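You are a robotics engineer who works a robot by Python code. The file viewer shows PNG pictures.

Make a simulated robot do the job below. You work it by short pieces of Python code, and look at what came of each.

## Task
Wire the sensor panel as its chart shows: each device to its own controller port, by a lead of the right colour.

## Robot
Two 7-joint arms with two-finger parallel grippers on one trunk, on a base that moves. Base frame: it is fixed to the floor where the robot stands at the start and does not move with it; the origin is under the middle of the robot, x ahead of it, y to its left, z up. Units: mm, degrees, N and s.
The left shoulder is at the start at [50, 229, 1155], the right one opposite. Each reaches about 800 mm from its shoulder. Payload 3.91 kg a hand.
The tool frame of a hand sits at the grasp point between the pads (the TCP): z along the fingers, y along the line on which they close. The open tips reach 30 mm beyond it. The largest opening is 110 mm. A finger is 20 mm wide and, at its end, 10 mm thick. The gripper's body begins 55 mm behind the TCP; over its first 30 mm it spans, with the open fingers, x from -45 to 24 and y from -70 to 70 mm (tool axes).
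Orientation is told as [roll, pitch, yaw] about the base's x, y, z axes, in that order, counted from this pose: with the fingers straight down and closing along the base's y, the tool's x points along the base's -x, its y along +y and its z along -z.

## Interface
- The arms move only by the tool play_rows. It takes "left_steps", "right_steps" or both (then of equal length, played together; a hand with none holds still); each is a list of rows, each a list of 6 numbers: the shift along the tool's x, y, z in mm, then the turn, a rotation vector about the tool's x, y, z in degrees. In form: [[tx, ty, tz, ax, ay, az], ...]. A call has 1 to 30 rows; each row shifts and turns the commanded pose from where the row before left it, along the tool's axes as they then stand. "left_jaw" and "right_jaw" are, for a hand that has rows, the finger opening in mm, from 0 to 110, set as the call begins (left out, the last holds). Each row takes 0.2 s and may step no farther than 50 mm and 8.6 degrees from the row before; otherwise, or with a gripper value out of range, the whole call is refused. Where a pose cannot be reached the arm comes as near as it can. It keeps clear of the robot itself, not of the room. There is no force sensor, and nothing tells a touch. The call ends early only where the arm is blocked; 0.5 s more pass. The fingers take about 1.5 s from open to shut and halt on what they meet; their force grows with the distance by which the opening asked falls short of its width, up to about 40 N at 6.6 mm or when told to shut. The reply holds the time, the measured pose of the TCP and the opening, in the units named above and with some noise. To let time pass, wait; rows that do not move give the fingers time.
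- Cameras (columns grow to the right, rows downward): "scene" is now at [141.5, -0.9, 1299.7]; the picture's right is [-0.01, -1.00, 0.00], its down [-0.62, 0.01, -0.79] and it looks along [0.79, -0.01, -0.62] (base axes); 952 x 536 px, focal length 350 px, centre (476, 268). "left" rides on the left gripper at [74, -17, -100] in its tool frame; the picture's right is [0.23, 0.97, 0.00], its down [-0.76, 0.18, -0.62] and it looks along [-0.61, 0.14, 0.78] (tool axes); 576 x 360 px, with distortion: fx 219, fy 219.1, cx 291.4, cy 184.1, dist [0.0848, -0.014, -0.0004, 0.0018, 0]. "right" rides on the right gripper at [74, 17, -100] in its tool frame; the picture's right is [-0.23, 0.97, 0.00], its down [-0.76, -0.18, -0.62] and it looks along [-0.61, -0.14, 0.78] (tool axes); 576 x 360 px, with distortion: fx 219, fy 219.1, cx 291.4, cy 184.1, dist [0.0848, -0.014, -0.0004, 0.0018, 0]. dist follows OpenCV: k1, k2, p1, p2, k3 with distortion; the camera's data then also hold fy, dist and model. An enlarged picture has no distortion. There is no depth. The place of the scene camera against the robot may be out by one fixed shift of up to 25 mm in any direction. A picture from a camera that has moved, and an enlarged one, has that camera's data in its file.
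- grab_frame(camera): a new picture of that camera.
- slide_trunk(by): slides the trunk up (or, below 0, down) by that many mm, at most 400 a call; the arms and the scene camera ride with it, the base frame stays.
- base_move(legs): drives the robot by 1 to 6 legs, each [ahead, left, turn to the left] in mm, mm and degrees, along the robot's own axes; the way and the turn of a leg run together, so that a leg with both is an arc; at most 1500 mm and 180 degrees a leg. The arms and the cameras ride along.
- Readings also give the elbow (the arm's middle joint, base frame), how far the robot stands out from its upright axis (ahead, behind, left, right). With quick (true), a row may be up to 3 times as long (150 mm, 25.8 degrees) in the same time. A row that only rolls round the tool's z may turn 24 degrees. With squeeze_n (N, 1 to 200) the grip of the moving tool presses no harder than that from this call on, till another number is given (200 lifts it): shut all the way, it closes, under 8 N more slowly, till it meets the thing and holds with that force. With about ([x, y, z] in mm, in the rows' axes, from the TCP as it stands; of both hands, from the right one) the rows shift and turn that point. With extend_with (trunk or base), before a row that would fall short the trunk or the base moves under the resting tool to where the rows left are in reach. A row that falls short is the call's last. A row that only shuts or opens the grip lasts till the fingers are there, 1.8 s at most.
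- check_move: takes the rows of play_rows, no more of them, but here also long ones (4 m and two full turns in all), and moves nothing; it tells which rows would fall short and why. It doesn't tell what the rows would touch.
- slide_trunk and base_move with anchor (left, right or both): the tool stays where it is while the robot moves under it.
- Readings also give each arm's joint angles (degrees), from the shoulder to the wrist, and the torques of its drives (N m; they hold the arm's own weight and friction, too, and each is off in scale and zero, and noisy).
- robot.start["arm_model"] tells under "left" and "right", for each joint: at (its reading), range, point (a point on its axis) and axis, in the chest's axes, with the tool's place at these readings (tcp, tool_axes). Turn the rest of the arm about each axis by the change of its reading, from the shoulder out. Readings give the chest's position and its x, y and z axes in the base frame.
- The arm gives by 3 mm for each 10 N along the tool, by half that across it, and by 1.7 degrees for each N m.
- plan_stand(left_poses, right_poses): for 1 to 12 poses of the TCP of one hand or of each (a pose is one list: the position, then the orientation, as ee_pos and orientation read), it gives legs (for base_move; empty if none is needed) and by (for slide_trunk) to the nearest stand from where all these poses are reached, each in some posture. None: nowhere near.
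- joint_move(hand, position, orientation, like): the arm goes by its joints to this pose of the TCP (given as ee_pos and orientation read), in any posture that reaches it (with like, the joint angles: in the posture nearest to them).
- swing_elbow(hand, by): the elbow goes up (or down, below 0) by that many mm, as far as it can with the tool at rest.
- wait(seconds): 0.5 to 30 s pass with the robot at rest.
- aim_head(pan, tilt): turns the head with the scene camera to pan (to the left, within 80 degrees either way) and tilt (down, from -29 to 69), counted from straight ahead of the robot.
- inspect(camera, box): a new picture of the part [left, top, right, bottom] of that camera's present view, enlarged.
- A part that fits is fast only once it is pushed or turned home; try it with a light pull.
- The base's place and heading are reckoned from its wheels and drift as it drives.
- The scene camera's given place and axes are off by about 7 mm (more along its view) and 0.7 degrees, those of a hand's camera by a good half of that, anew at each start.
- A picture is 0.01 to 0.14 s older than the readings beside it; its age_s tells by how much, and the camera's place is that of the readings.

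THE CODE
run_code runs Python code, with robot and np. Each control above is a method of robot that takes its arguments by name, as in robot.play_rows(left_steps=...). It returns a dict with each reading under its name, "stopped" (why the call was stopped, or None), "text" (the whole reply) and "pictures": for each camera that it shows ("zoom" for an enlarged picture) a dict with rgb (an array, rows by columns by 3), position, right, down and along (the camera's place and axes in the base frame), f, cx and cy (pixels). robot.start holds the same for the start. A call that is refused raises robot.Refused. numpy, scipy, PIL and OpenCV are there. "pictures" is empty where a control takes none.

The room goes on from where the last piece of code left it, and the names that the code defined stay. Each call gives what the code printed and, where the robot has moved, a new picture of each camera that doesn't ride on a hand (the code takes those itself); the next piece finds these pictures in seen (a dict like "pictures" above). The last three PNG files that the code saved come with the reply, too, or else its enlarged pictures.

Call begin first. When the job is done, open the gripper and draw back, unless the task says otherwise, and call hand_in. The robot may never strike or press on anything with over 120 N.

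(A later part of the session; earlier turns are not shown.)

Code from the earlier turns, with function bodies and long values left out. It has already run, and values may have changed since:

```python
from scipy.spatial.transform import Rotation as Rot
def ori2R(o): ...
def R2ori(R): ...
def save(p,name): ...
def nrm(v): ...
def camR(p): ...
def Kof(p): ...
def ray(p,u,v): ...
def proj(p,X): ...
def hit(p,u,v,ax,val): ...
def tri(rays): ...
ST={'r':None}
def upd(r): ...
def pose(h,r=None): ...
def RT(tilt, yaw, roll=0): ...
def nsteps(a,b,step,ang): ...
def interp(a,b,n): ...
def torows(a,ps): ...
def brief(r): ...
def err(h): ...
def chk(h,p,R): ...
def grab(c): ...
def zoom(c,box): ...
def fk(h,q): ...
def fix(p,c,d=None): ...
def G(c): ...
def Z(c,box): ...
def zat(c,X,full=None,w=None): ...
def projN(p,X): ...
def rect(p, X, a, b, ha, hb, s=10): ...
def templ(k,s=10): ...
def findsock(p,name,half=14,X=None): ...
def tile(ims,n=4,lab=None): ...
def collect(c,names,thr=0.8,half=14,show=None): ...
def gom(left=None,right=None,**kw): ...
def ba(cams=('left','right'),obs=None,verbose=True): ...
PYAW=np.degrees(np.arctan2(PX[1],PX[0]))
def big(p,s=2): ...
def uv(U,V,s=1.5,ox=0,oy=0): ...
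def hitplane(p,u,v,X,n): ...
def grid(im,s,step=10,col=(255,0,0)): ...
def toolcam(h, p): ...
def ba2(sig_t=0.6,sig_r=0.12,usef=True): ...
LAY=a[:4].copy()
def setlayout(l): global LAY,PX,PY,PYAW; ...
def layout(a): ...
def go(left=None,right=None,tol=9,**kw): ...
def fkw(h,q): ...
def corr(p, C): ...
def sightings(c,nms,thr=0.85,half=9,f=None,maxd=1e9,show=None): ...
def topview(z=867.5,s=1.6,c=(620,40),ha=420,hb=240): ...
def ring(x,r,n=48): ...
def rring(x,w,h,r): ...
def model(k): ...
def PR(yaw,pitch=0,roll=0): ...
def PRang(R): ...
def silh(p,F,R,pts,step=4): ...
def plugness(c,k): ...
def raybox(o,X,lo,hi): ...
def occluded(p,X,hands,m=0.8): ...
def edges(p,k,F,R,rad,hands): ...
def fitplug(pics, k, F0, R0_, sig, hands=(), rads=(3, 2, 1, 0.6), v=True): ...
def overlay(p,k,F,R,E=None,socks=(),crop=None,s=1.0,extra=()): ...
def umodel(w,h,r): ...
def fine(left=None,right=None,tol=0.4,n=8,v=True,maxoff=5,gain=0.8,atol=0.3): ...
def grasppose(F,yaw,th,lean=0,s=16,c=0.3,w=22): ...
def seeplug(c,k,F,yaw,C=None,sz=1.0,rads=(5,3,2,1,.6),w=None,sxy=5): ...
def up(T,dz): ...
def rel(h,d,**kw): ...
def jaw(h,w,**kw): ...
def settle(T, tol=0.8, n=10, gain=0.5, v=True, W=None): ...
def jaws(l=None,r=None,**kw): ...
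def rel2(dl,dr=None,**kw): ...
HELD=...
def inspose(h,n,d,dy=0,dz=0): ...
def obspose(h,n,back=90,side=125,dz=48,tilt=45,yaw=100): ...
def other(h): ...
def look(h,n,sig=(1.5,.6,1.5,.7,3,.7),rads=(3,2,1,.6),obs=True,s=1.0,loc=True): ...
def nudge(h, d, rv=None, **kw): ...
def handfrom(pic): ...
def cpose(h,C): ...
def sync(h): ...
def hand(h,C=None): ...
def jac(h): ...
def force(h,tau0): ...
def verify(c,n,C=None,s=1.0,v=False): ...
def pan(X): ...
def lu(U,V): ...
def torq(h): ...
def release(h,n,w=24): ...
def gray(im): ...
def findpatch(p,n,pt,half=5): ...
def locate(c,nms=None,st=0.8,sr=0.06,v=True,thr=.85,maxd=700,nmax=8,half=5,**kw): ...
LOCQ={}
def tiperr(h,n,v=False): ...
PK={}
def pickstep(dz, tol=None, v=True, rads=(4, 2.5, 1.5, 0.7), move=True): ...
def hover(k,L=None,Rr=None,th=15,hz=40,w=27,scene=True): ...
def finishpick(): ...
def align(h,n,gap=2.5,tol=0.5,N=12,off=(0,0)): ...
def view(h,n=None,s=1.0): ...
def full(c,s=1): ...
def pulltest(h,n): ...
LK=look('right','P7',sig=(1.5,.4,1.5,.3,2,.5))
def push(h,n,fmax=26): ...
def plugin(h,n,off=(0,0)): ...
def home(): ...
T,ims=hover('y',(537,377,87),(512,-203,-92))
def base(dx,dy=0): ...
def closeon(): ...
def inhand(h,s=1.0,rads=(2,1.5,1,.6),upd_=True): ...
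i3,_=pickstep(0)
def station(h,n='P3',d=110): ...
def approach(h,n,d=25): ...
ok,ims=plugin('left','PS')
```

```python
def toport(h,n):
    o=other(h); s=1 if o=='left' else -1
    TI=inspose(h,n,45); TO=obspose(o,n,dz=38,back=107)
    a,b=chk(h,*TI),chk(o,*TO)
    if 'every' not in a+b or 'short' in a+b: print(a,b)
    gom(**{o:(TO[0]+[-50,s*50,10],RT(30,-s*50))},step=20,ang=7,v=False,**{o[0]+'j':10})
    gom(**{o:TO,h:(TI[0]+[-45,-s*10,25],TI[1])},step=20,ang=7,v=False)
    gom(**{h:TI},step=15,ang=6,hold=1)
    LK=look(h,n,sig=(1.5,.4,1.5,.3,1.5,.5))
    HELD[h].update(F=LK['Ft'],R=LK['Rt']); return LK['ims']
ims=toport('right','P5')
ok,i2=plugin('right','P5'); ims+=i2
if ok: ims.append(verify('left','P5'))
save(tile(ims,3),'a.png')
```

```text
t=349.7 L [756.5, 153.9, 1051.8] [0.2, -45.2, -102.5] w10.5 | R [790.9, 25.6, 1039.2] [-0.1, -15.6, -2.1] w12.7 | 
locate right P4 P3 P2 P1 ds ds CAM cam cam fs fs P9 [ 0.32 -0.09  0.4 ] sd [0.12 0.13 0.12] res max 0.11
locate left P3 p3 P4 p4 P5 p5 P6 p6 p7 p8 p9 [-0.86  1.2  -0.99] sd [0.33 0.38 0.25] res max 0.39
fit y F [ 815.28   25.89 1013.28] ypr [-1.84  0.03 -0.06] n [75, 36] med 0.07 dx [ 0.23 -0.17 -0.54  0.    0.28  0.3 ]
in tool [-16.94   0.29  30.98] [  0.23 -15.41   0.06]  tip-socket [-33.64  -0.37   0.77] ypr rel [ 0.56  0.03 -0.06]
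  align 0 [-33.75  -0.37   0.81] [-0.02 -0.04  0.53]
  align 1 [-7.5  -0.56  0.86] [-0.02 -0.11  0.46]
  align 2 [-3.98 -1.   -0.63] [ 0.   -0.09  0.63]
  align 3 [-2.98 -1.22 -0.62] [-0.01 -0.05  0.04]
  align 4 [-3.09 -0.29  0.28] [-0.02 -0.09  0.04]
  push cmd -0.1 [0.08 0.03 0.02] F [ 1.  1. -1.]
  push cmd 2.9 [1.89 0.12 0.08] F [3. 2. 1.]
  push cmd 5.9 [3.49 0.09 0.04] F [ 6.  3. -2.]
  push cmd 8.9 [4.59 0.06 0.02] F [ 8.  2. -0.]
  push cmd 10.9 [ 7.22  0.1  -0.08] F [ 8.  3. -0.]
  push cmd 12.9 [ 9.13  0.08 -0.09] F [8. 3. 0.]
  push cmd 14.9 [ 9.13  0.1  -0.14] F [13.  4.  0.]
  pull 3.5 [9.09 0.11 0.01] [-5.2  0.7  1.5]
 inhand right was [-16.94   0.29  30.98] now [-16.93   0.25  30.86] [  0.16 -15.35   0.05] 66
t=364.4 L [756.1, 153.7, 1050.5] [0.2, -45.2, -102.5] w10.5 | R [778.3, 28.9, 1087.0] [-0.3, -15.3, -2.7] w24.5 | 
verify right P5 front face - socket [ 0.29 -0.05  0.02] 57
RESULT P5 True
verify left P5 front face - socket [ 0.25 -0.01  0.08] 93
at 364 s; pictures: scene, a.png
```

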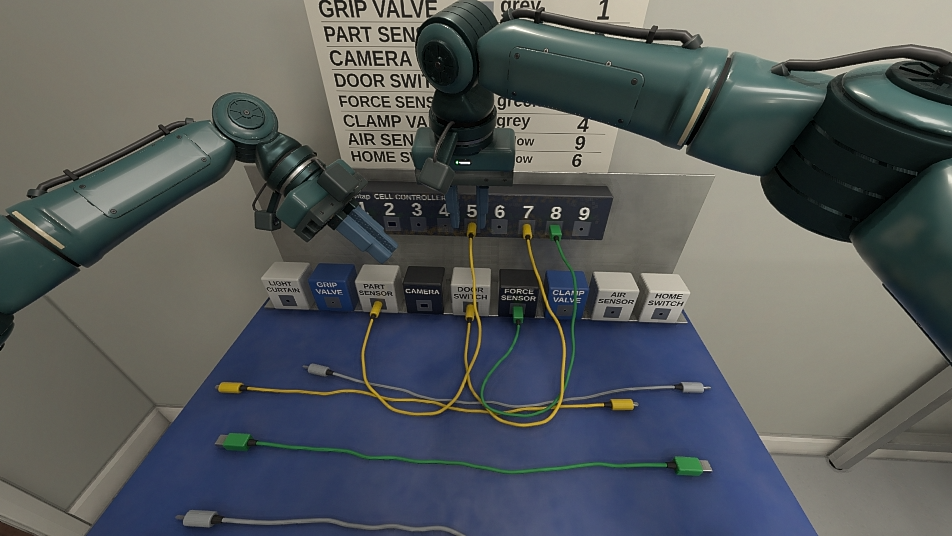

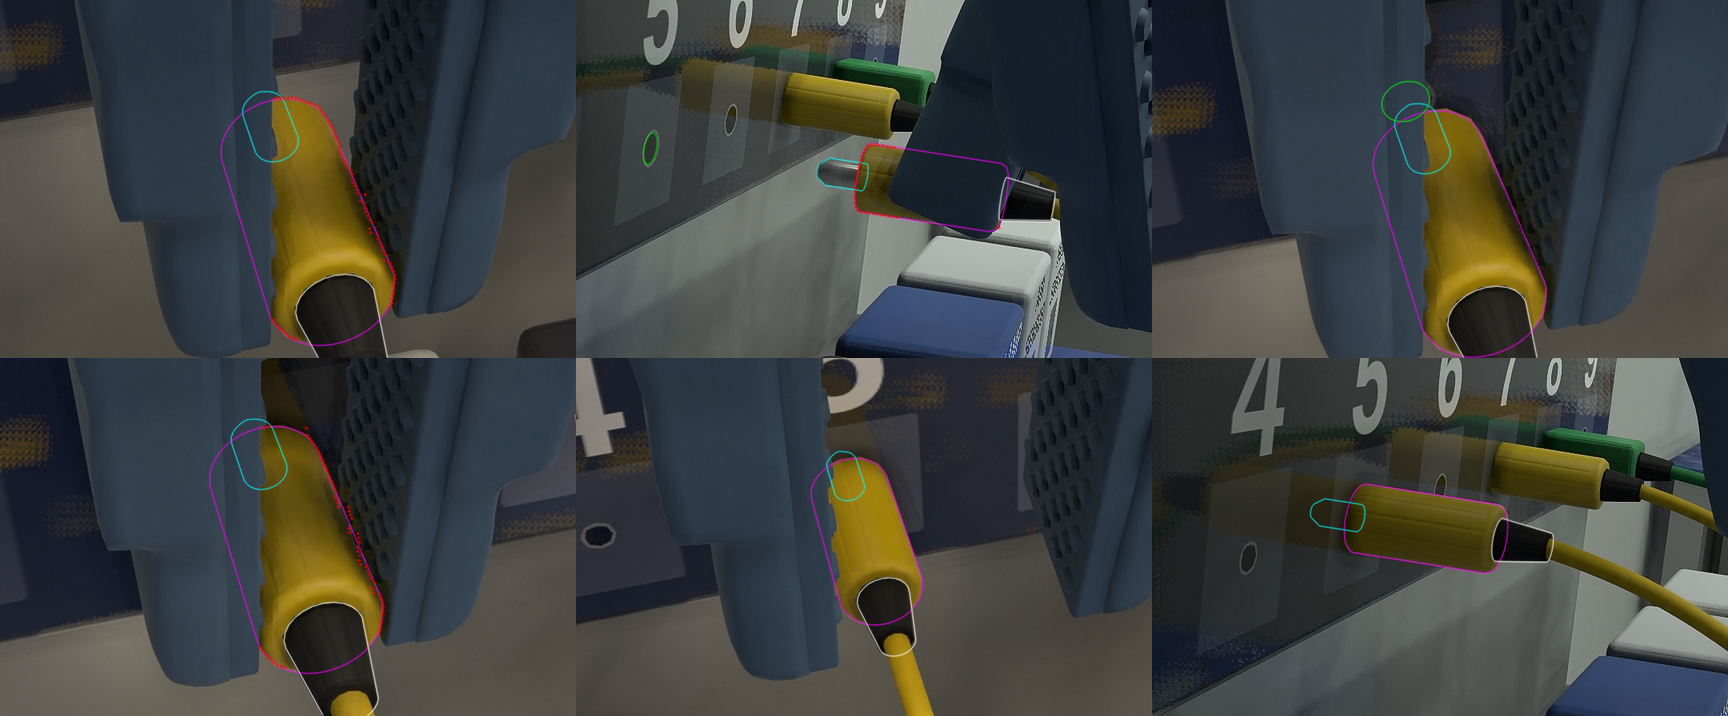

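```python
home(); C=base(-90)
def pick(k,L,Rr,th=15,w=27,hz=40):
    T,ims=hover(k,L,Rr,th=th,hz=hz)
    def yw(h): return PK[h]['yaw']
    gom(left=(T['left'][0]+[30,0,90],RT(th,yw('left')/2)),right=(T['right'][0]+[30,0,90],RT(th,yw('right')/2)),v=False,lj=w,rj=w)
    print(chk('left',*up(T['left'],-hz)),chk('right',*up(T['right'],-hz)))
    gom(left=up(T['left'],40),right=up(T['right'],40),step=25,v=False)
    gom(**T,step=20,hold=1)
    i2,_=pickstep(15); return ims,i2
ims,i2=pick('u',(578,329,87),(552,-250,-92),w=29)
i3,_=pickstep(0)
ims=i3+finishpick()
print(ST['r']['left_joint angles'],ST['r']['right_joint angles'])
save(tile(ims,2),'a.png')
```

```text
t=370.2 L [572.6, 331.9, 1070.2] [-0.4, -19.4, 0.2] w26.5 | R [576.0, -300.2, 1069.5] [0.2, -20.1, 0.1] w26.5 |  [130.8, 23.3, 0.2] [1.0, 0.0096, 0.0004]
scene fix (array([0.01, 0.35, 0.01]), array([ 0.01, -0.  , -0.07]), (25, array([0.46, 0.66, 0.71]), np.float64(0.1474473707023585)))
fit u F [576.03 326.86 867.44] ypr [87.45 -0.02 -0.  ] n [90] med 0.03 dx [-2.24  1.75 -0.01 -0.    0.02  0.45]
fit u F [ 551.77 -248.7   867.44] ypr [-92.27  -0.     0.  ] n [93] med 0.04 dx [-1.29 -0.2  -0.01  0.    0.   -0.27]
every row is in reach every row is in reach
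t=376.1 L [575.5, 304.2, 933.5] [0.1, -15.1, 87.5] w29.5 | R [553.6, -226.6, 931.6] [0.0, -14.6, -92.3] w28.7 | 
  left F [575.81 326.97 866.66] yaw 87.5 n 142 lm None move [ -0.22  -0.23 -27.3 ] 0.1
  right F [ 552.33 -248.62  866.54] yaw -92.4 n 153 lm None move [ -0.69   1.37 -25.13] 0.4
  left F [576.61 327.03 867.02] yaw 87.9 n 150 lm None move [ -0.58   0.65 -15.22] 0.4
  right F [ 551.51 -248.58  866.43] yaw -92.4 n 151 lm None move [ -0.28  -0.92 -13.71] 0.3
  left F [576.62 328.58 867.39] yaw 87.8 n 142 lm None move [ 0.53 -0.62 -0.99] 0.3
  right F [ 552.34 -249.56  867.09] yaw -92.4 n 133 lm None move [-0.34 -2.1  -1.22] 0.4
  left F [575.64 328.43 866.61] yaw 87.7 n 140 lm None move [ 0.43 -0.63 -0.87] 0.3
  right F [ 550.68 -249.11  867.09] yaw -92.5 n 137 lm None move [ 0.82  0.27 -0.65] 0.4
  left F [575.64 328.44 866.7 ] yaw 87.7 n 141 lm None move [ 0.44 -0.58 -0.87] 0.4
  right F [ 552.67 -248.09  866.65] yaw -92.4 n 134 lm None move [-0.59  0.47 -0.28] 0.3
  left F [575.63 328.41 866.66] yaw 87.7 n 137 lm None move [ 0.29 -0.62 -0.82] 0.3
  right F [ 552.11 -249.26  866.8 ] yaw -92.4 n 133 lm None move [-0.9  -0.27 -0.35] 0.3
t=382.7 L [577.4, 304.2, 891.1] [-0.1, -14.9, 87.6] w14.8 | R [552.9, -225.7, 892.1] [0.1, -14.8, -92.3] w14.7 | 
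 inhand left was [-14.99  -0.1   30.31] now [-15.87  -0.04  29.96] [ -0.35 -15.33  -0.04] 99
 inhand right was [-16.28   0.3   29.94] now [-16.43   0.2   29.8 ] [  0.2  -14.84   0.03] 96
[77.3, 51.4, -88.0, 105.2, 70.9, -96.1, 141.2] [85.2, 49.8, -98.5, 110.6, 76.4, -93.1, 154.9]
at 383 s; pictures: scene, a.png
```

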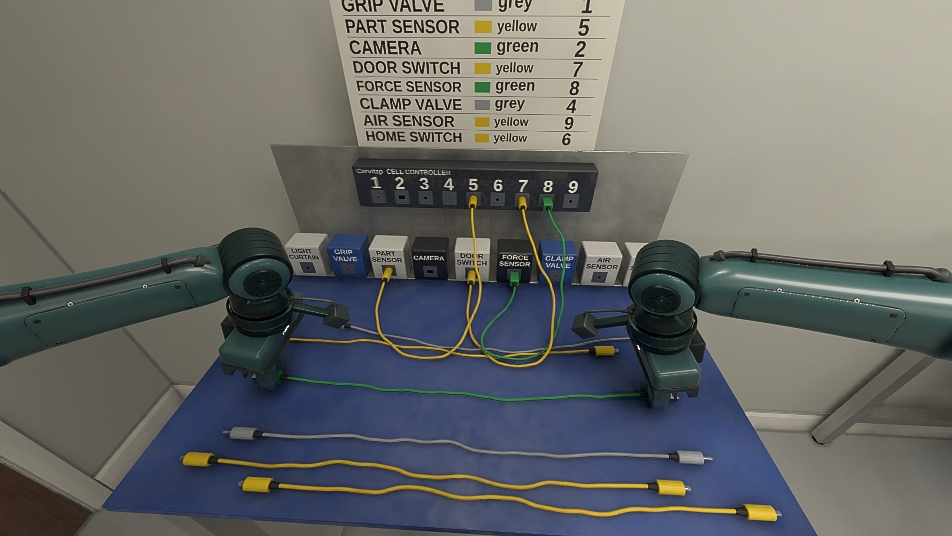

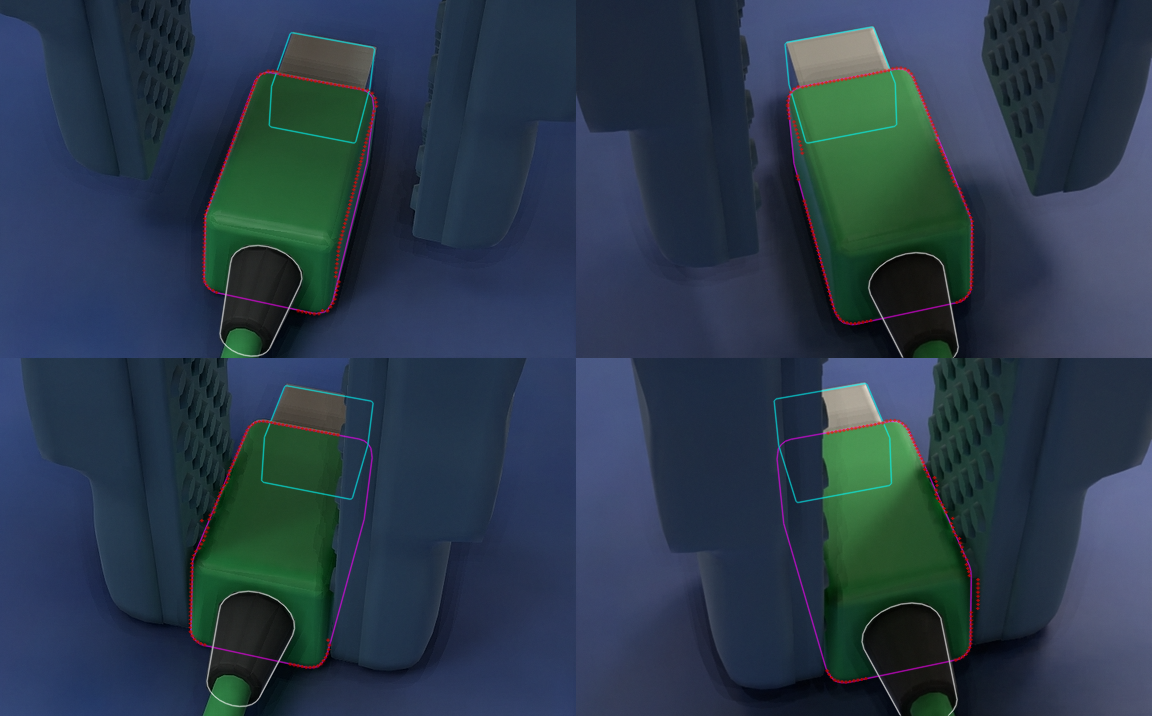

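```python
def finishpick():
    for i in range(3):
        ims,m=pickstep(0,tol=1.4,rads=(2,1.2,.6),move=i<2)
        if not m: break
    closeon()
    return [inhand(h) for h in PK]
def lift(yl=200,yr=-100,fw=90):
    pl,pr=pose('left')[0],pose('right')[0]; u=nrm((pl-pr)*[1,1,0])
    rel2(-u*2+[0,0,14],u*2+[0,0,14],step=4,v=False)
    xm=(pl[0]+pr[0])/2
    gom(left=(pl-u*22+[5,0,90],RT(15,75)),right=(pr+u*15+[15,0,90],RT(15,-75)),step=15,v=False)
    x=680-fw
    gom(left=([(x+xm)/2+10,(pl[1]+yl)/2+10,1050],RT(15,42)),right=([(x+xm)/2,(pr[1]+yr)/2,1050],RT(15,-42)),step=20,ang=6,v=False)
    gom(left=([x,yl,1075],RT(15,PYAW)),right=([x-15,yr,1075],RT(15,PYAW)),step=20,ang=6)
    if fw: return base(fw)
C=lift(270,0)
ims=station('right','P4')
gom(left=([680,280,1050],RT(20,-20)),step=20,ang=7,v=False)
TI=inspose('right','CAM',25)
gom(right=(TI[0]+[-30,5,110],TI[1]),step=20,v=False)
approach('right','CAM')
ims+=[view('right','CAM'),full('right')]
save(tile(ims,2),'a.png')
```

```text
t=390.0 L [589.4, 270.4, 1075.6] [0.0, -14.8, -2.4] w14.6 | R [575.2, 0.2, 1074.8] [0.1, -14.9, -2.3] w14.7 | 
t=391.5 L [680.0, 272.3, 1075.0] [-0.1, -14.9, -2.4] w14.6 | R [665.5, 1.3, 1073.6] [0.1, -14.8, -2.3] w14.7 |  [223.8, 24.9, 0.4] [0.9999, 0.0109, -0.0005]
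scene fix (array([ 0.34,  0.53, -0.07]), array([-0.  , -0.  , -0.12]), (31, array([0.37, 0.22, 0.41]), np.float64(0.1393459710377416)))
t=397.9 L [691.7, 201.5, 1058.6] [0.6, -45.3, -102.9] w14.8 | R [725.6, 72.8, 1038.7] [0.0, -14.8, -2.7] w14.7 | 
locate right CAM cam cam ds ps ps fs fs GV gv gv CV cv AS as [-0.05  0.61  0.86] sd [0.24 0.16 0.19] res max 0.24
locate left P2 P3 p3 CAM cam P4 p4 p5 ds ds p6 p7 [ 1.12  0.02 -0.43] sd [0.28 0.15 0.19] res max 0.35
fit u F [ 749.51   72.31 1014.09] ypr [-2.58 -1.05  0.04] n [93, 37] med 0.06 dx [-0.48  0.17  0.5  -0.01  0.9   0.01]
in tool [-16.04   0.38  29.4 ] [  0.21 -15.74   0.02]  tip-socket [-97.3   -0.87   1.34] ypr rel [-0.17 -1.05  0.04]
t=405.0 L [680.9, 279.4, 1051.9] [0.4, -19.8, -20.4] w14.6 | R [750.0, 110.6, 912.7] [0.2, -15.6, -2.7] w14.5 |
at 405 s; pictures: scene, a.png
```

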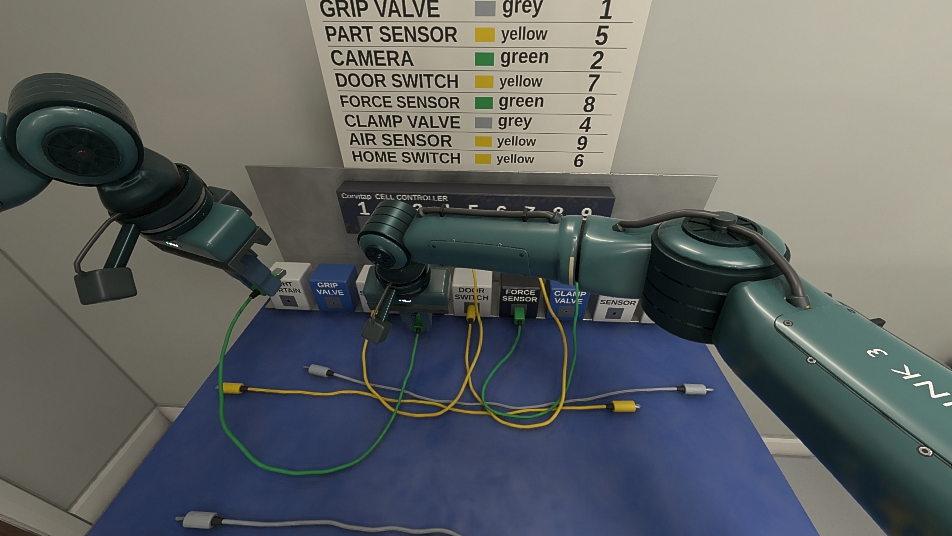

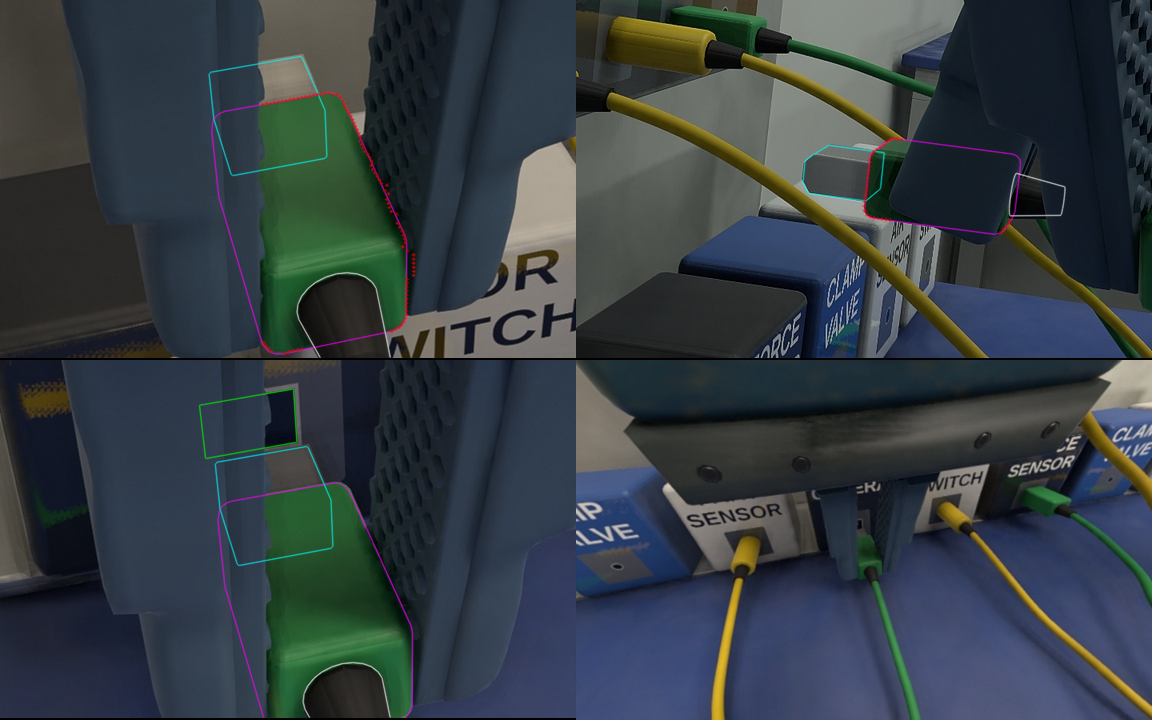

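```python
def relayout(C):
    o,t,Rw=C; X=o+Rw.T@(LAY[:3]-o-t); dy=Rot.from_matrix(Rw).as_rotvec(degrees=True)[2]
    setlayout([X[0],X[1],LAY[2],LAY[3]-dy]); print('layout',LAY)
relayout(C)
_base=base
def base(dx,dy=0):
    C=_base(dx,dy)
    if C is not None and LOCQ['scene'][0]>=10: relayout(C)
    return C
locate('right')
ok,ims=plugin('right','CAM')
save(tile(ims,3),'a.png')
```

```text
layout [797.55  27.49 887.52  -2.28]
locate right ps ps GV CV [0.11 0.52 1.28] sd [0.16 0.25 0.17] res max 0.16
  align 0 [-13.48   1.23   1.54] [ 0.25  0.09 -0.19]
  align 1 [-3.27  0.08  0.21] [ 0.27  0.13 -0.15]
  push cmd -0.3 [-0.8  -0.17  0.35] F [ 0.  0. -1.]
  push cmd 2.7 [ 1.62  0.12 -0.13] F [1. 0. 0.]
  push cmd 5.7 [ 3.95 -0.15 -0.16] F [ 4. -0. -1.]
  push cmd 8.7 [ 6.8  -0.17 -0.16] F [ 4.  0. -1.]
  push cmd 11.7 [ 7.86  0.15 -0.18] F [ 7.  1. -1.]
  push cmd 13.7 [ 8.36  0.21 -0.13] F [ 8.  1. -2.]
  push cmd 15.7 [11.67  0.32 -0.1 ] F [ 8.  2. -3.]
  push cmd 17.7 [12.84  0.29 -0.08] F [ 9.  1. -3.]
  push cmd 19.7 [13.01  0.31 -0.13] F [12.  3. -4.]
  pull 2.5 [12.8   0.26  0.09] [-3.  -0.9 -2.9]
 inhand right was [-16.04   0.38  29.4 ] now [-15.94   0.39  29.11] [  0.05 -15.52  -0.08] 89
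t=417.9 L [681.3, 279.9, 1051.3] [0.4, -19.8, -20.4] w14.6 | R [723.1, 110.0, 959.0] [0.4, -15.8, -3.1] w23.6 | 
verify right CAM front face - socket [-0.2   0.1   0.02] 61
RESULT CAM True
at 418 s; pictures: scene, a.png
```

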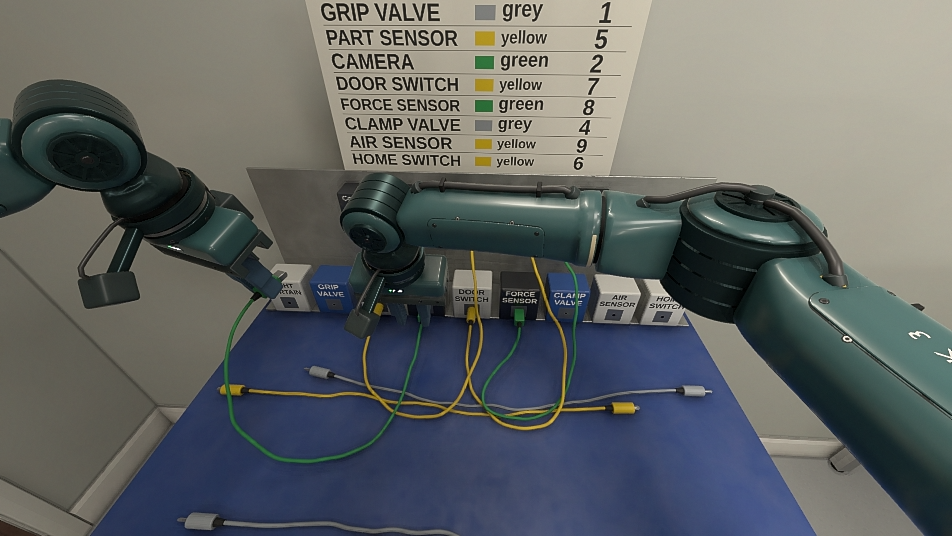

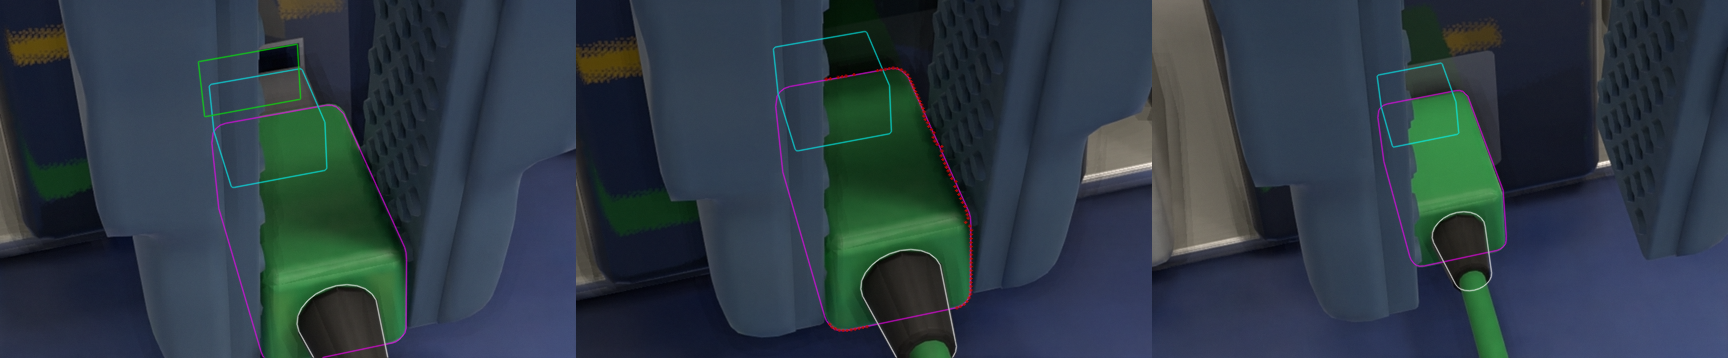

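```python
gom(right=([700,95,1060],None),step=20,v=False)
ims=toport('left','P2')
ok,i2=plugin('left','P2'); ims+=i2
if ok: ims.append(verify('right','P2'))
save(tile(ims,3),'a.png')
```

```text
t=424.9 L [796.4, 158.2, 1038.1] [0.2, -15.3, -1.8] w14.6 | R [752.1, 37.6, 1050.6] [-0.1, -45.4, 97.7] w9.4 | 
locate left P3 P4 p5 P6 cam cam ps ps ds ds GV gv gv [-0.38  0.35  0.47] sd [0.18 0.16 0.14] res max 0.19
locate right p5 P4 P3 p3 P2 p2 P1 p1 [-0.63  1.51 -0.06] sd [0.34 0.3  0.22] res max 0.26
fit u F [ 818.23  158.35 1014.2 ] ypr [-1.77 -0.29  0.2 ] n [97, 37] med 0.09 dx [-0.77 -0.17  0.55  0.02  0.12  0.28]
in tool [-15.27  -0.14  29.25] [ -0.07 -15.44   0.05]  tip-socket [-31.54  -0.31   1.62] ypr rel [ 0.51 -0.29  0.2 ]
  align 0 [-31.62  -0.32   1.59] [0.19 0.27 0.56]
  align 1 [-5.89  0.02  0.03] [ 0.13  0.39 -0.01]
  align 2 [-2.89  0.38  0.66] [0.16 0.51 0.05]
  align 3 [-2.99  0.    0.1 ] [0.15 0.33 0.04]
  push cmd 0.0 [ 0.08  0.56 -0.32] F [-0.  0.  1.]
  push cmd 3.0 [1.98 0.34 0.05] F [1. 1. 2.]
  push cmd 6.0 [ 3.55  0.09 -0.04] F [3. 2. 2.]
  push cmd 9.0 [ 6.35  0.04 -0.03] F [3. 0. 2.]
  push cmd 12.0 [ 7.95  0.07 -0.02] F [7. 2. 2.]
  push cmd 14.0 [10.76  0.06 -0.05] F [9. 3. 2.]
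  push cmd 16.0 [12.54  0.03 -0.06] F [8. 1. 2.]
  push cmd 18.0 [13.02  0.02 -0.04] F [10.  1.  2.]
  pull 1.5 [12.99  0.01  0.02] [-4.3  1.   0.3]
 inhand left was [-15.27  -0.14  29.25] now [-15.55  -0.08  29.46] [ -0.01 -15.46   0.06] 97
t=438.2 L [786.2, 160.7, 1084.0] [0.1, -15.3, -2.3] w23.6 | R [752.0, 36.9, 1049.3] [-0.1, -45.4, 97.6] w9.4 | 
verify left P2 front face - socket [ 0.06  0.1  -0.1 ] 68
RESULT P2 True
verify right P2 front face - socket [-0.1   0.03  0.02] 106
at 438 s; pictures: scene, a.png
```

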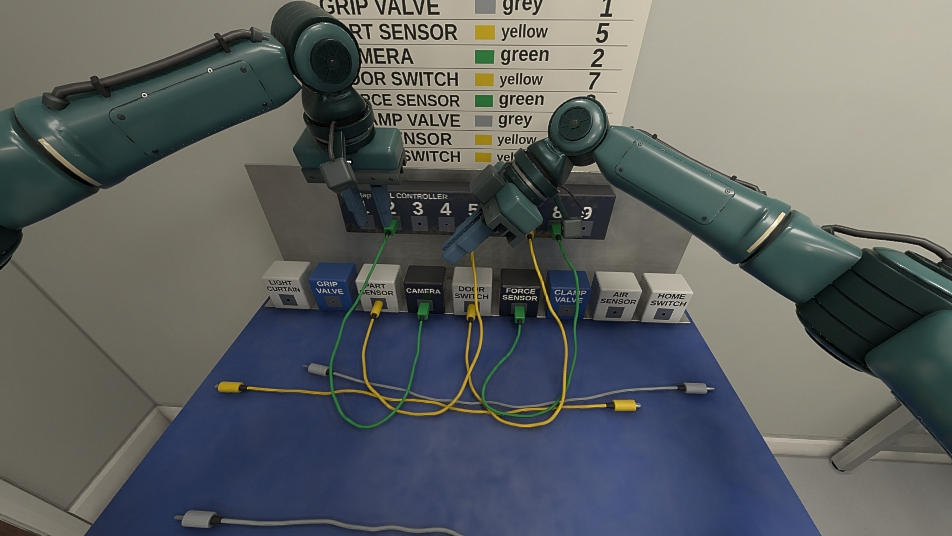

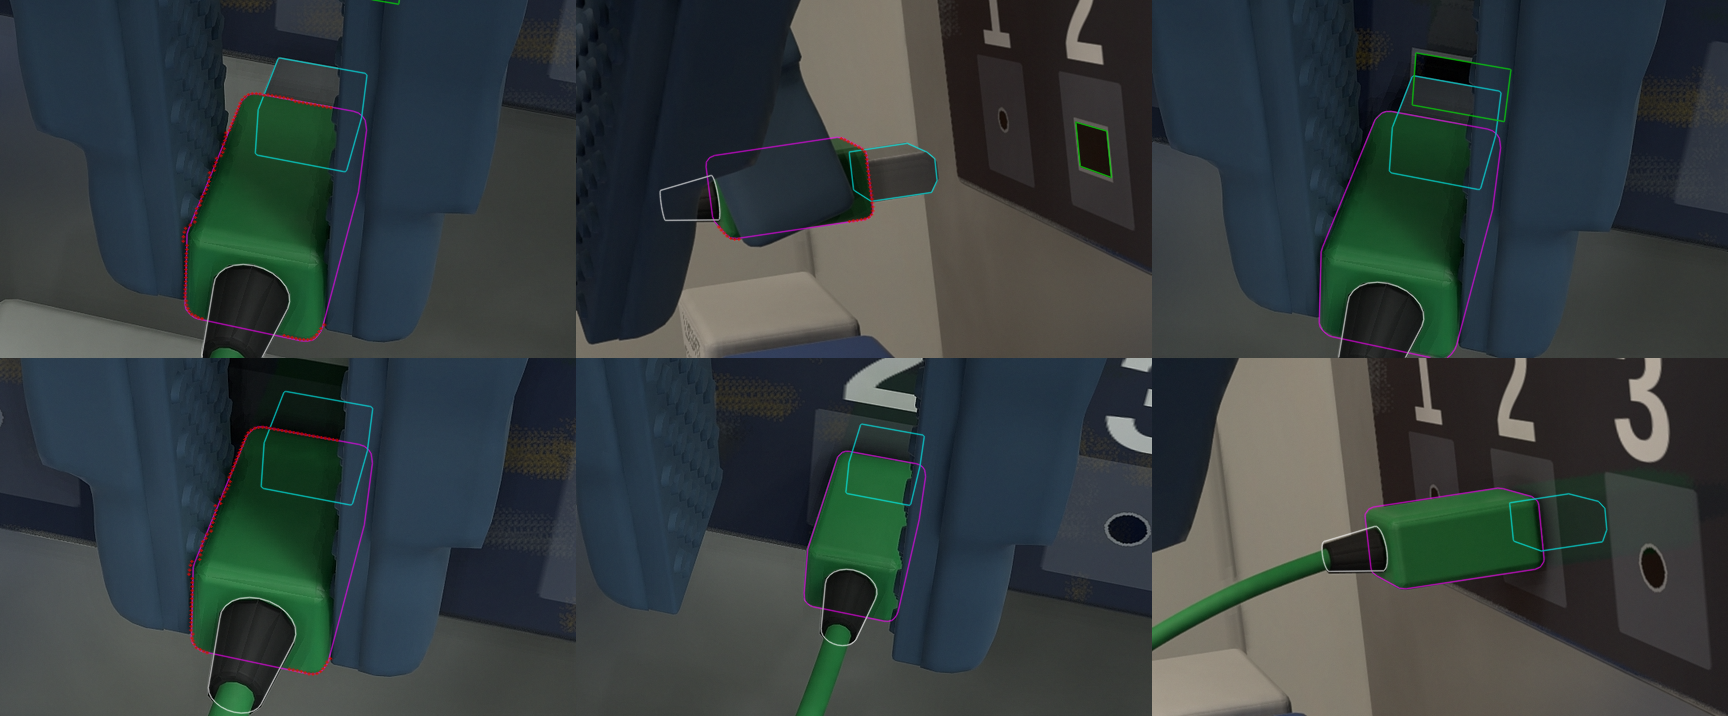

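```python
gom(left=([720,230,1100],RT(20,0)),right=([700,-60,1100],RT(30,50)),step=25,v=False)
home()
save(topview(867.4),'a.png')
PLx=G('left'); save(tile([full('left',1.5),full('right',1.5)],2),'b.png')
```

```text
at 444 s; pictures: scene, a.png, b.png
```

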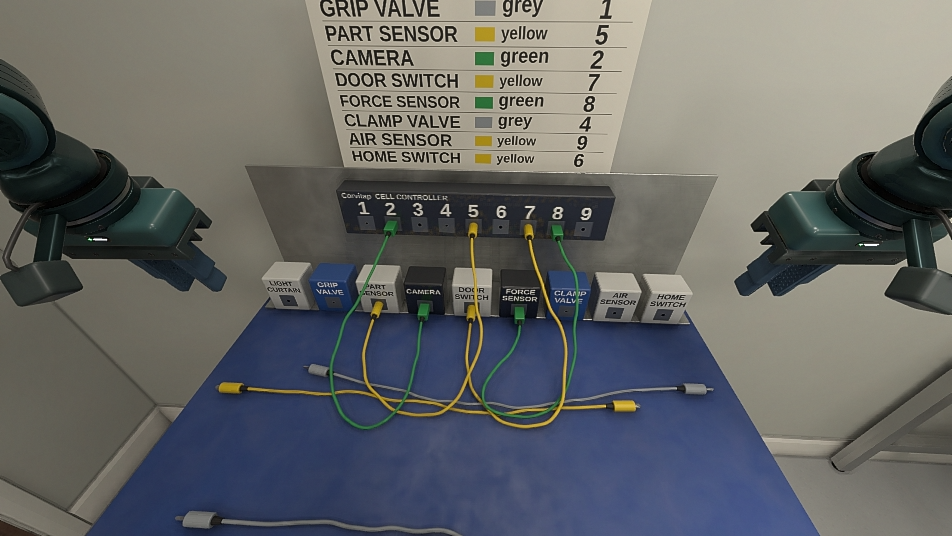

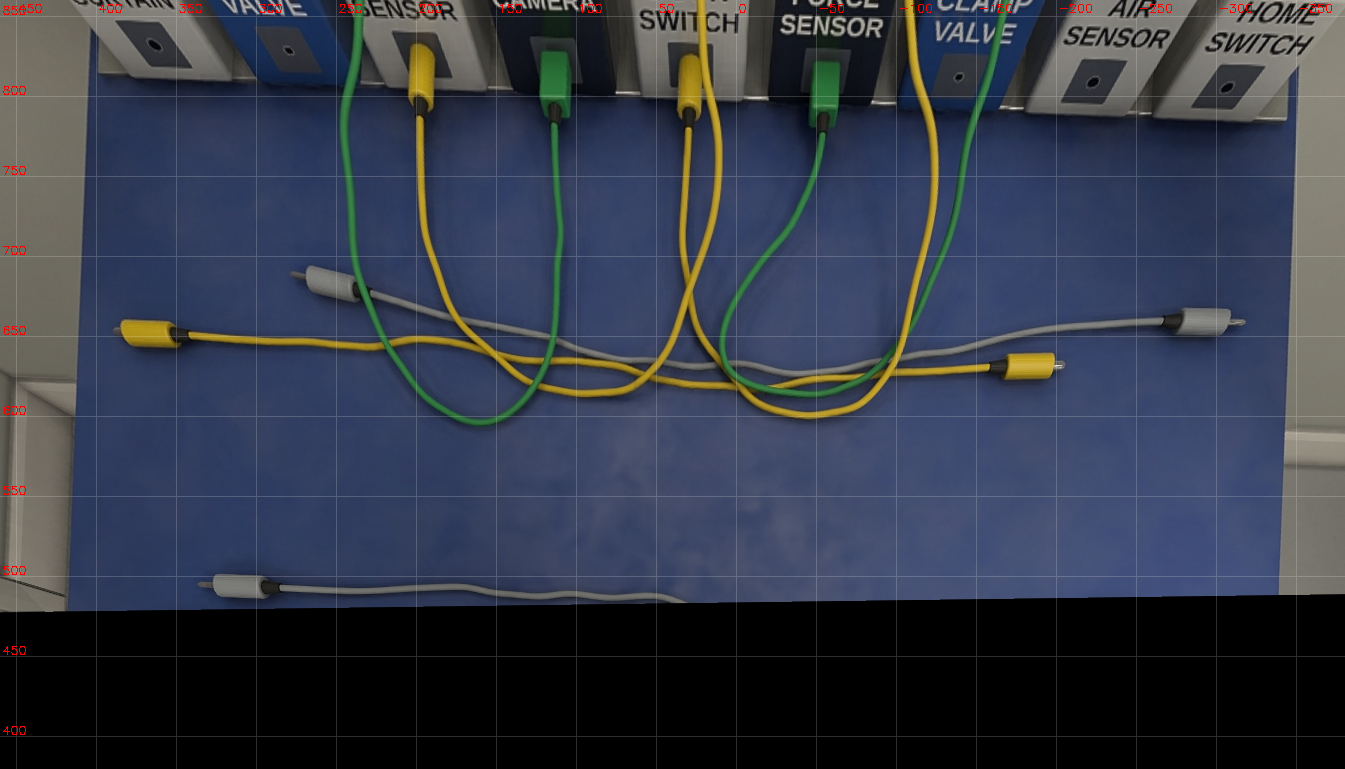

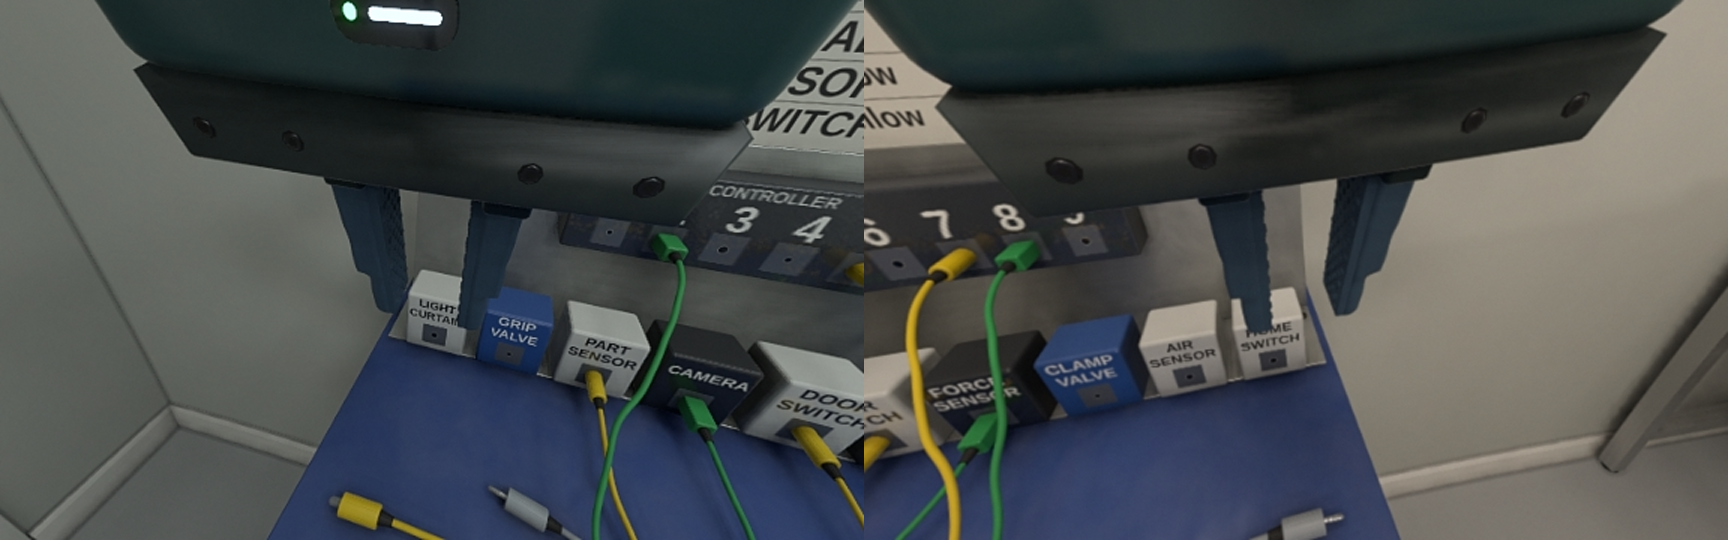

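```python
T,ims=hover('g',(687,267,76),(659,-306,-90),hz=40)
gom(left=(T['left'][0]+[-10,30,110],RT(15,45)),right=(T['right'][0]+[0,0,100],RT(15,-45)),v=False,lj=26,rj=26)
print(chk('left',*up(T['left'],-40)),chk('right',*up(T['right'],-40)))
gom(left=(T['left'][0]+[0,20,45],T['left'][1]),right=up(T['right'],45),step=25,v=False)
gom(**T,step=15,hold=1)
i2,_=pickstep(15,move=False)
save(tile(ims+i2+[full('left'),full('right')],2),'a.png')
```

```text
fit g F [685.46 264.68 867.41] ypr [76.39  0.    0.  ] n [73] med 0.05 dx [-2.62  0.84  0.01  0.   -0.    0.39]
fit g F [ 658.48 -304.05  867.42] ypr [-91.34   0.01   0.  ] n [82] med 0.06 dx [-1.95 -0.19  0.01  0.   -0.01 -1.34]
every row is in reach every row is in reach
t=449.0 L [680.2, 244.2, 931.0] [0.0, -14.8, 76.0] w26.8 | R [657.9, -281.6, 932.9] [0.1, -14.7, -91.2] w26.7 | 
  left F [685.77 265.54 867.  ] yaw 76.1 n 100 lm 2 move [  0.36  -2.96 -24.63] 0.3
  right F [ 658.82 -304.04  867.81] yaw -91.4 n 135 lm 1 move [  1.22   2.01 -24.69] 0.4
at 449 s; pictures: scene, a.png
```

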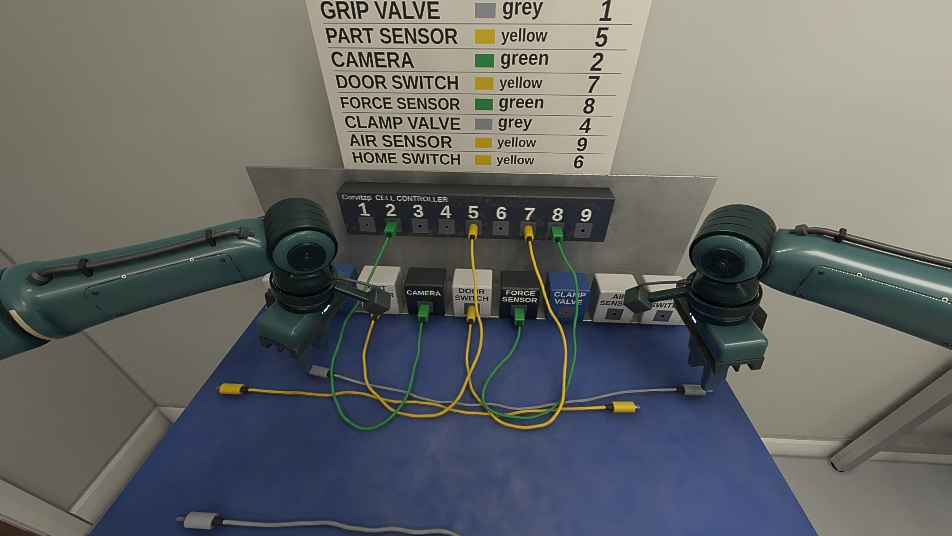

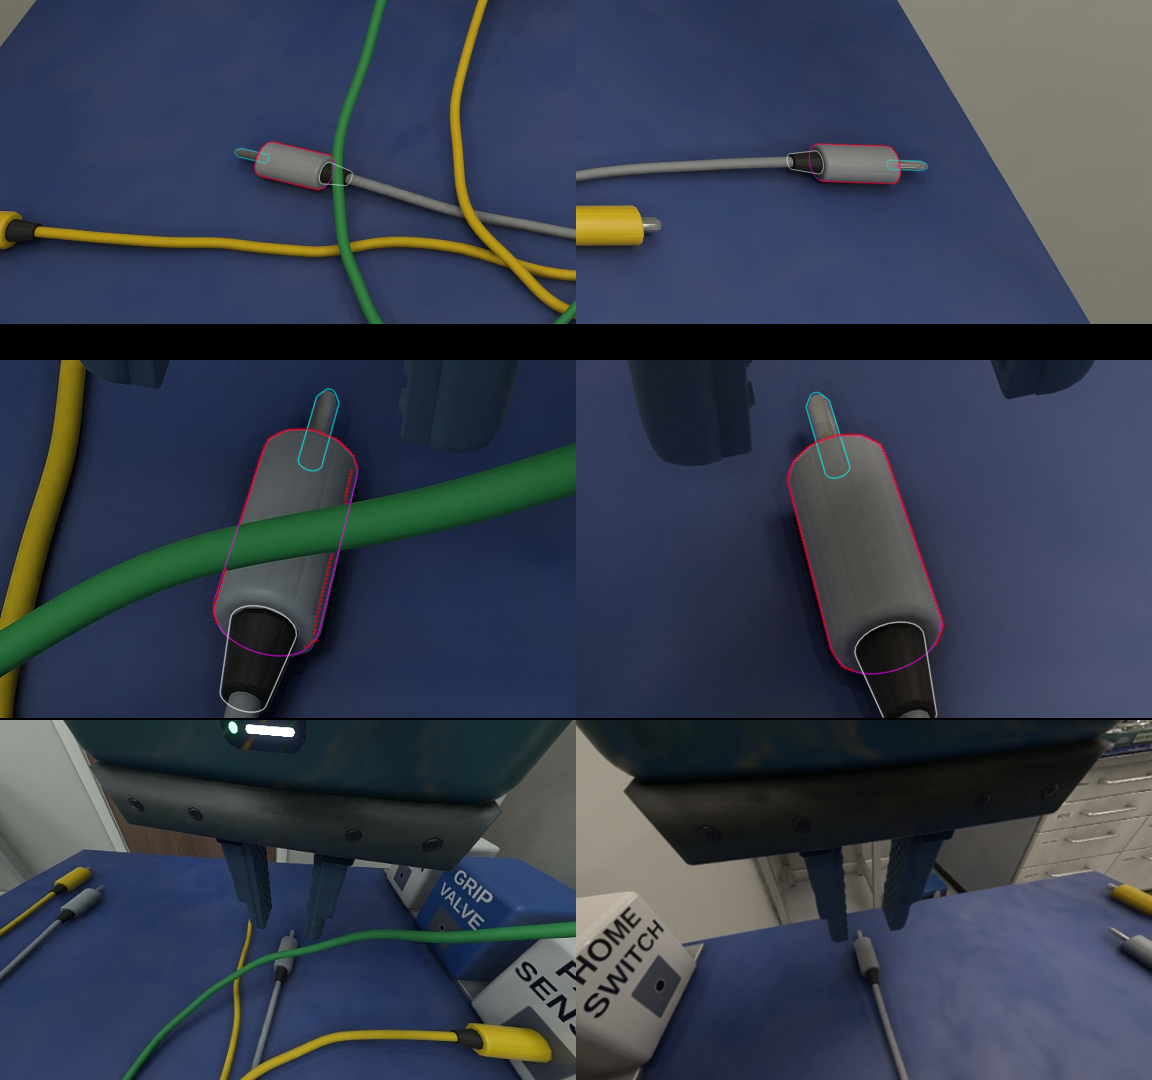

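```python
i2,_=pickstep(15); i3,_=pickstep(0)
ims=finishpick()
rel2([0,0,14],[0,0,14],step=4,v=False)
rel2([-45,10,8],[-35,8,8],step=10,v=False)
def sv(box=[250,290,750,536]): return Z('scene',box)['rgb']
rel2([-60,0,8],[-50,0,8],step=12,hold=1)
save(tile(ims+[full('left'),full('right')],2),'a.png')
```

```text
left F [685.75 265.45 867.09] yaw 76.2 n 100 lm 2 move [  0.38  -3.06 -24.54] 0.3
  right F [ 658.82 -304.03  867.82] yaw -91.4 n 134 lm 1 move [  1.22   2.02 -24.68] 0.4
  left F [682.47 266.18 866.77] yaw 82.3 n 78 lm 2 move [ -1.06   1.22 -17.46] 6.3
  right F [ 658.57 -304.27  867.22] yaw -91.3 n 135 lm 1 move [ -0.43  -0.17 -14.71] 0.5
  left F [685.69 265.28 867.42] yaw 76.1 n 68 lm 1 move [-1.61 -0.19 -0.11] 6.5
  right F [ 657.89 -304.19  867.36] yaw -91.4 n 104 lm 1 move [ 0.46 -2.08 -0.67] 0.6
  left F [685.6  265.11 867.4 ] yaw 76.3 n 73 lm 1 move [1.2  0.36 0.  ] 0.3
  right F [ 658.16 -304.07  867.49] yaw -91.6 n 104 lm 1 move [0.44 0.06 0.04] 0.6
t=453.0 L [677.9, 241.8, 891.2] [0.1, -14.9, 75.9] w12.6 | R [657.1, -282.2, 892.3] [0.0, -14.8, -91.4] w12.4 | 
 inhand left was [-16.56  -0.1   29.8 ] now [-16.34   0.01  29.6 ] [  0.09 -14.93   0.02] 51
 inhand right was [-16.14   0.3   29.44] now [-14.85   0.27  28.95] [  0.13 -14.42   0.03] 55
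t=457.8 L [575.6, 252.1, 919.3] [0.0, -14.9, 76.0] w12.6 | R [575.8, -275.2, 921.8] [0.0, -14.9, -91.4] w12.4 |
at 458 s; pictures: scene, a.png
```

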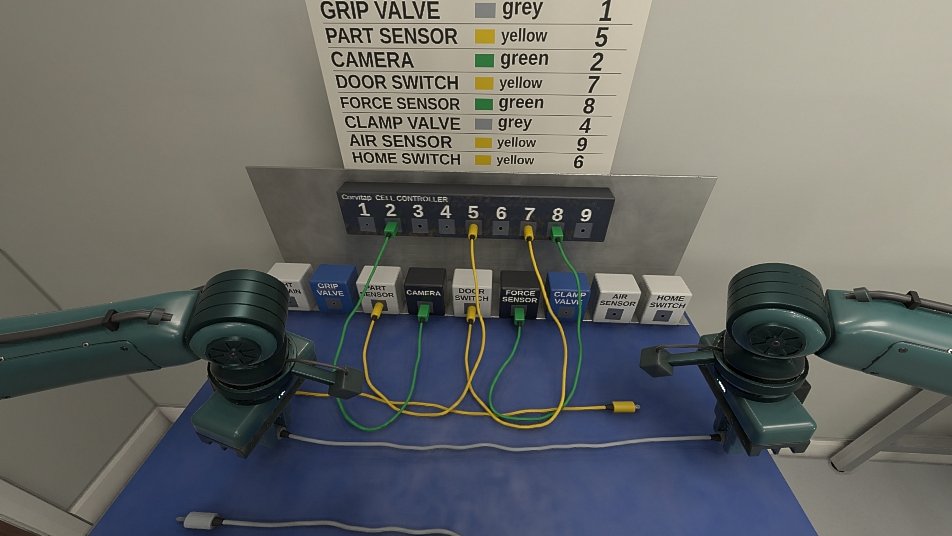

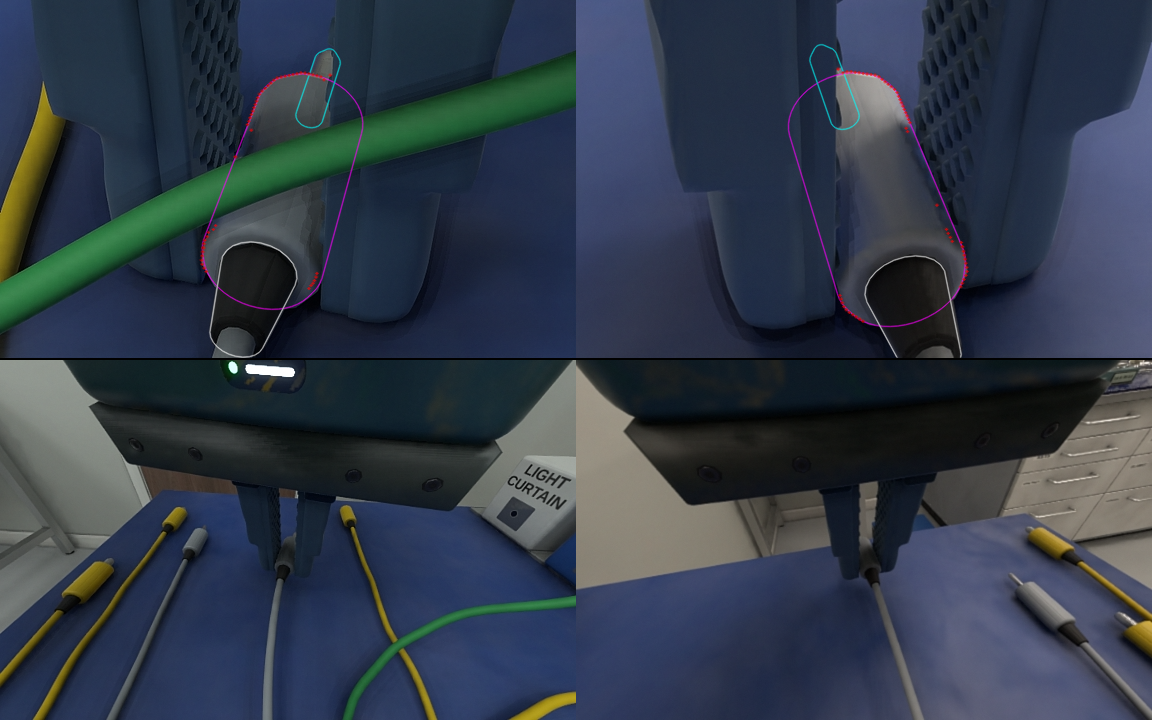

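```python
def lift(yl=200,yr=-100,fw=90,first=True):
    pl,pr=pose('left')[0],pose('right')[0]; u=nrm((pl-pr)*[1,1,0])
    if first: rel2(-u*2+[0,0,14],u*2+[0,0,14],step=4,v=False)
    xm=(pl[0]+pr[0])/2; a=pl-u*22+[5,0,0]; b=pr+u*15+[15,0,0]; a[2]=b[2]=990
    gom(left=(a,RT(15,75)),right=(b,RT(15,-75)),step=15,v=False)
    x=680-fw
    gom(left=([(x+xm)/2+10,(pl[1]+yl)/2+10,1060],RT(15,42)),right=([(x+xm)/2,(pr[1]+yr)/2,1060],RT(15,-42)),step=20,ang=6,v=False)
    gom(left=([x,yl,1080],RT(15,PYAW)),right=([x-15,yr,1080],RT(15,PYAW)),step=20,ang=6)
    if fw: return base(fw)
def station(h,n='P3',d=115,dz=22,s_=1.0):
    o=other(h); s=1 if o=='right' else -1
    TI=inspose(h,n,d,dz=dz); TO=obspose(o,n,back=d+65,dz=45+dz)
    gom(**{h:TI,o:(TO[0]+[-15,-s*70,10],RT(30,s*50))},step=20,ang=7,v=False)
    gom(**{o:TO},step=20,ang=7,hold=1)
    global LK
    LK=look(h,n,sig=(1.5,.4,1.5,.3,1.5,.5),s=s_)
    HELD[h].update(F=LK['Ft'],R=LK['Rt']); return LK['ims']
lift(110,-170,fw=0,first=False)
ims=station('right','P9',s_=1.5)
save(tile(ims,2),'a.png')
```

```text
t=463.8 L [680.5, 109.8, 1080.8] [0.2, -15.0, -2.0] w12.6 | R [663.8, -171.8, 1079.1] [0.1, -15.2, -2.5] w12.4 | 
t=468.3 L [674.3, -17.7, 1080.1] [0.0, -44.7, -102.1] w12.6 | R [714.9, -144.5, 1056.7] [-0.1, -14.6, -2.2] w12.4 | 
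locate right P6 cv cv p5 fs AS as as P4 ds ds HS hs hs [-0.14 -0.01  0.17] sd [0.19 0.21 0.2 ] res max 0.18
locate left p7 p8 P9 p9 CV cv cv as HS hs [ 0.58 -0.32 -0.17] sd [0.25 0.19 0.21] res max 0.30
fit g F [ 736.56 -145.22 1032.44] ypr [-2.25  0.28 -0.05] n [80, 26] med 0.07 dx [-0.02 -0.03 -0.05  0.   -0.27 -0.18]
in tool [-14.83   0.2   28.92] [ -0.05 -14.14  -0.01]  tip-socket [-100.08    1.     19.99] ypr rel [ 0.03  0.28 -0.05]
at 469 s; pictures: scene, a.png
```

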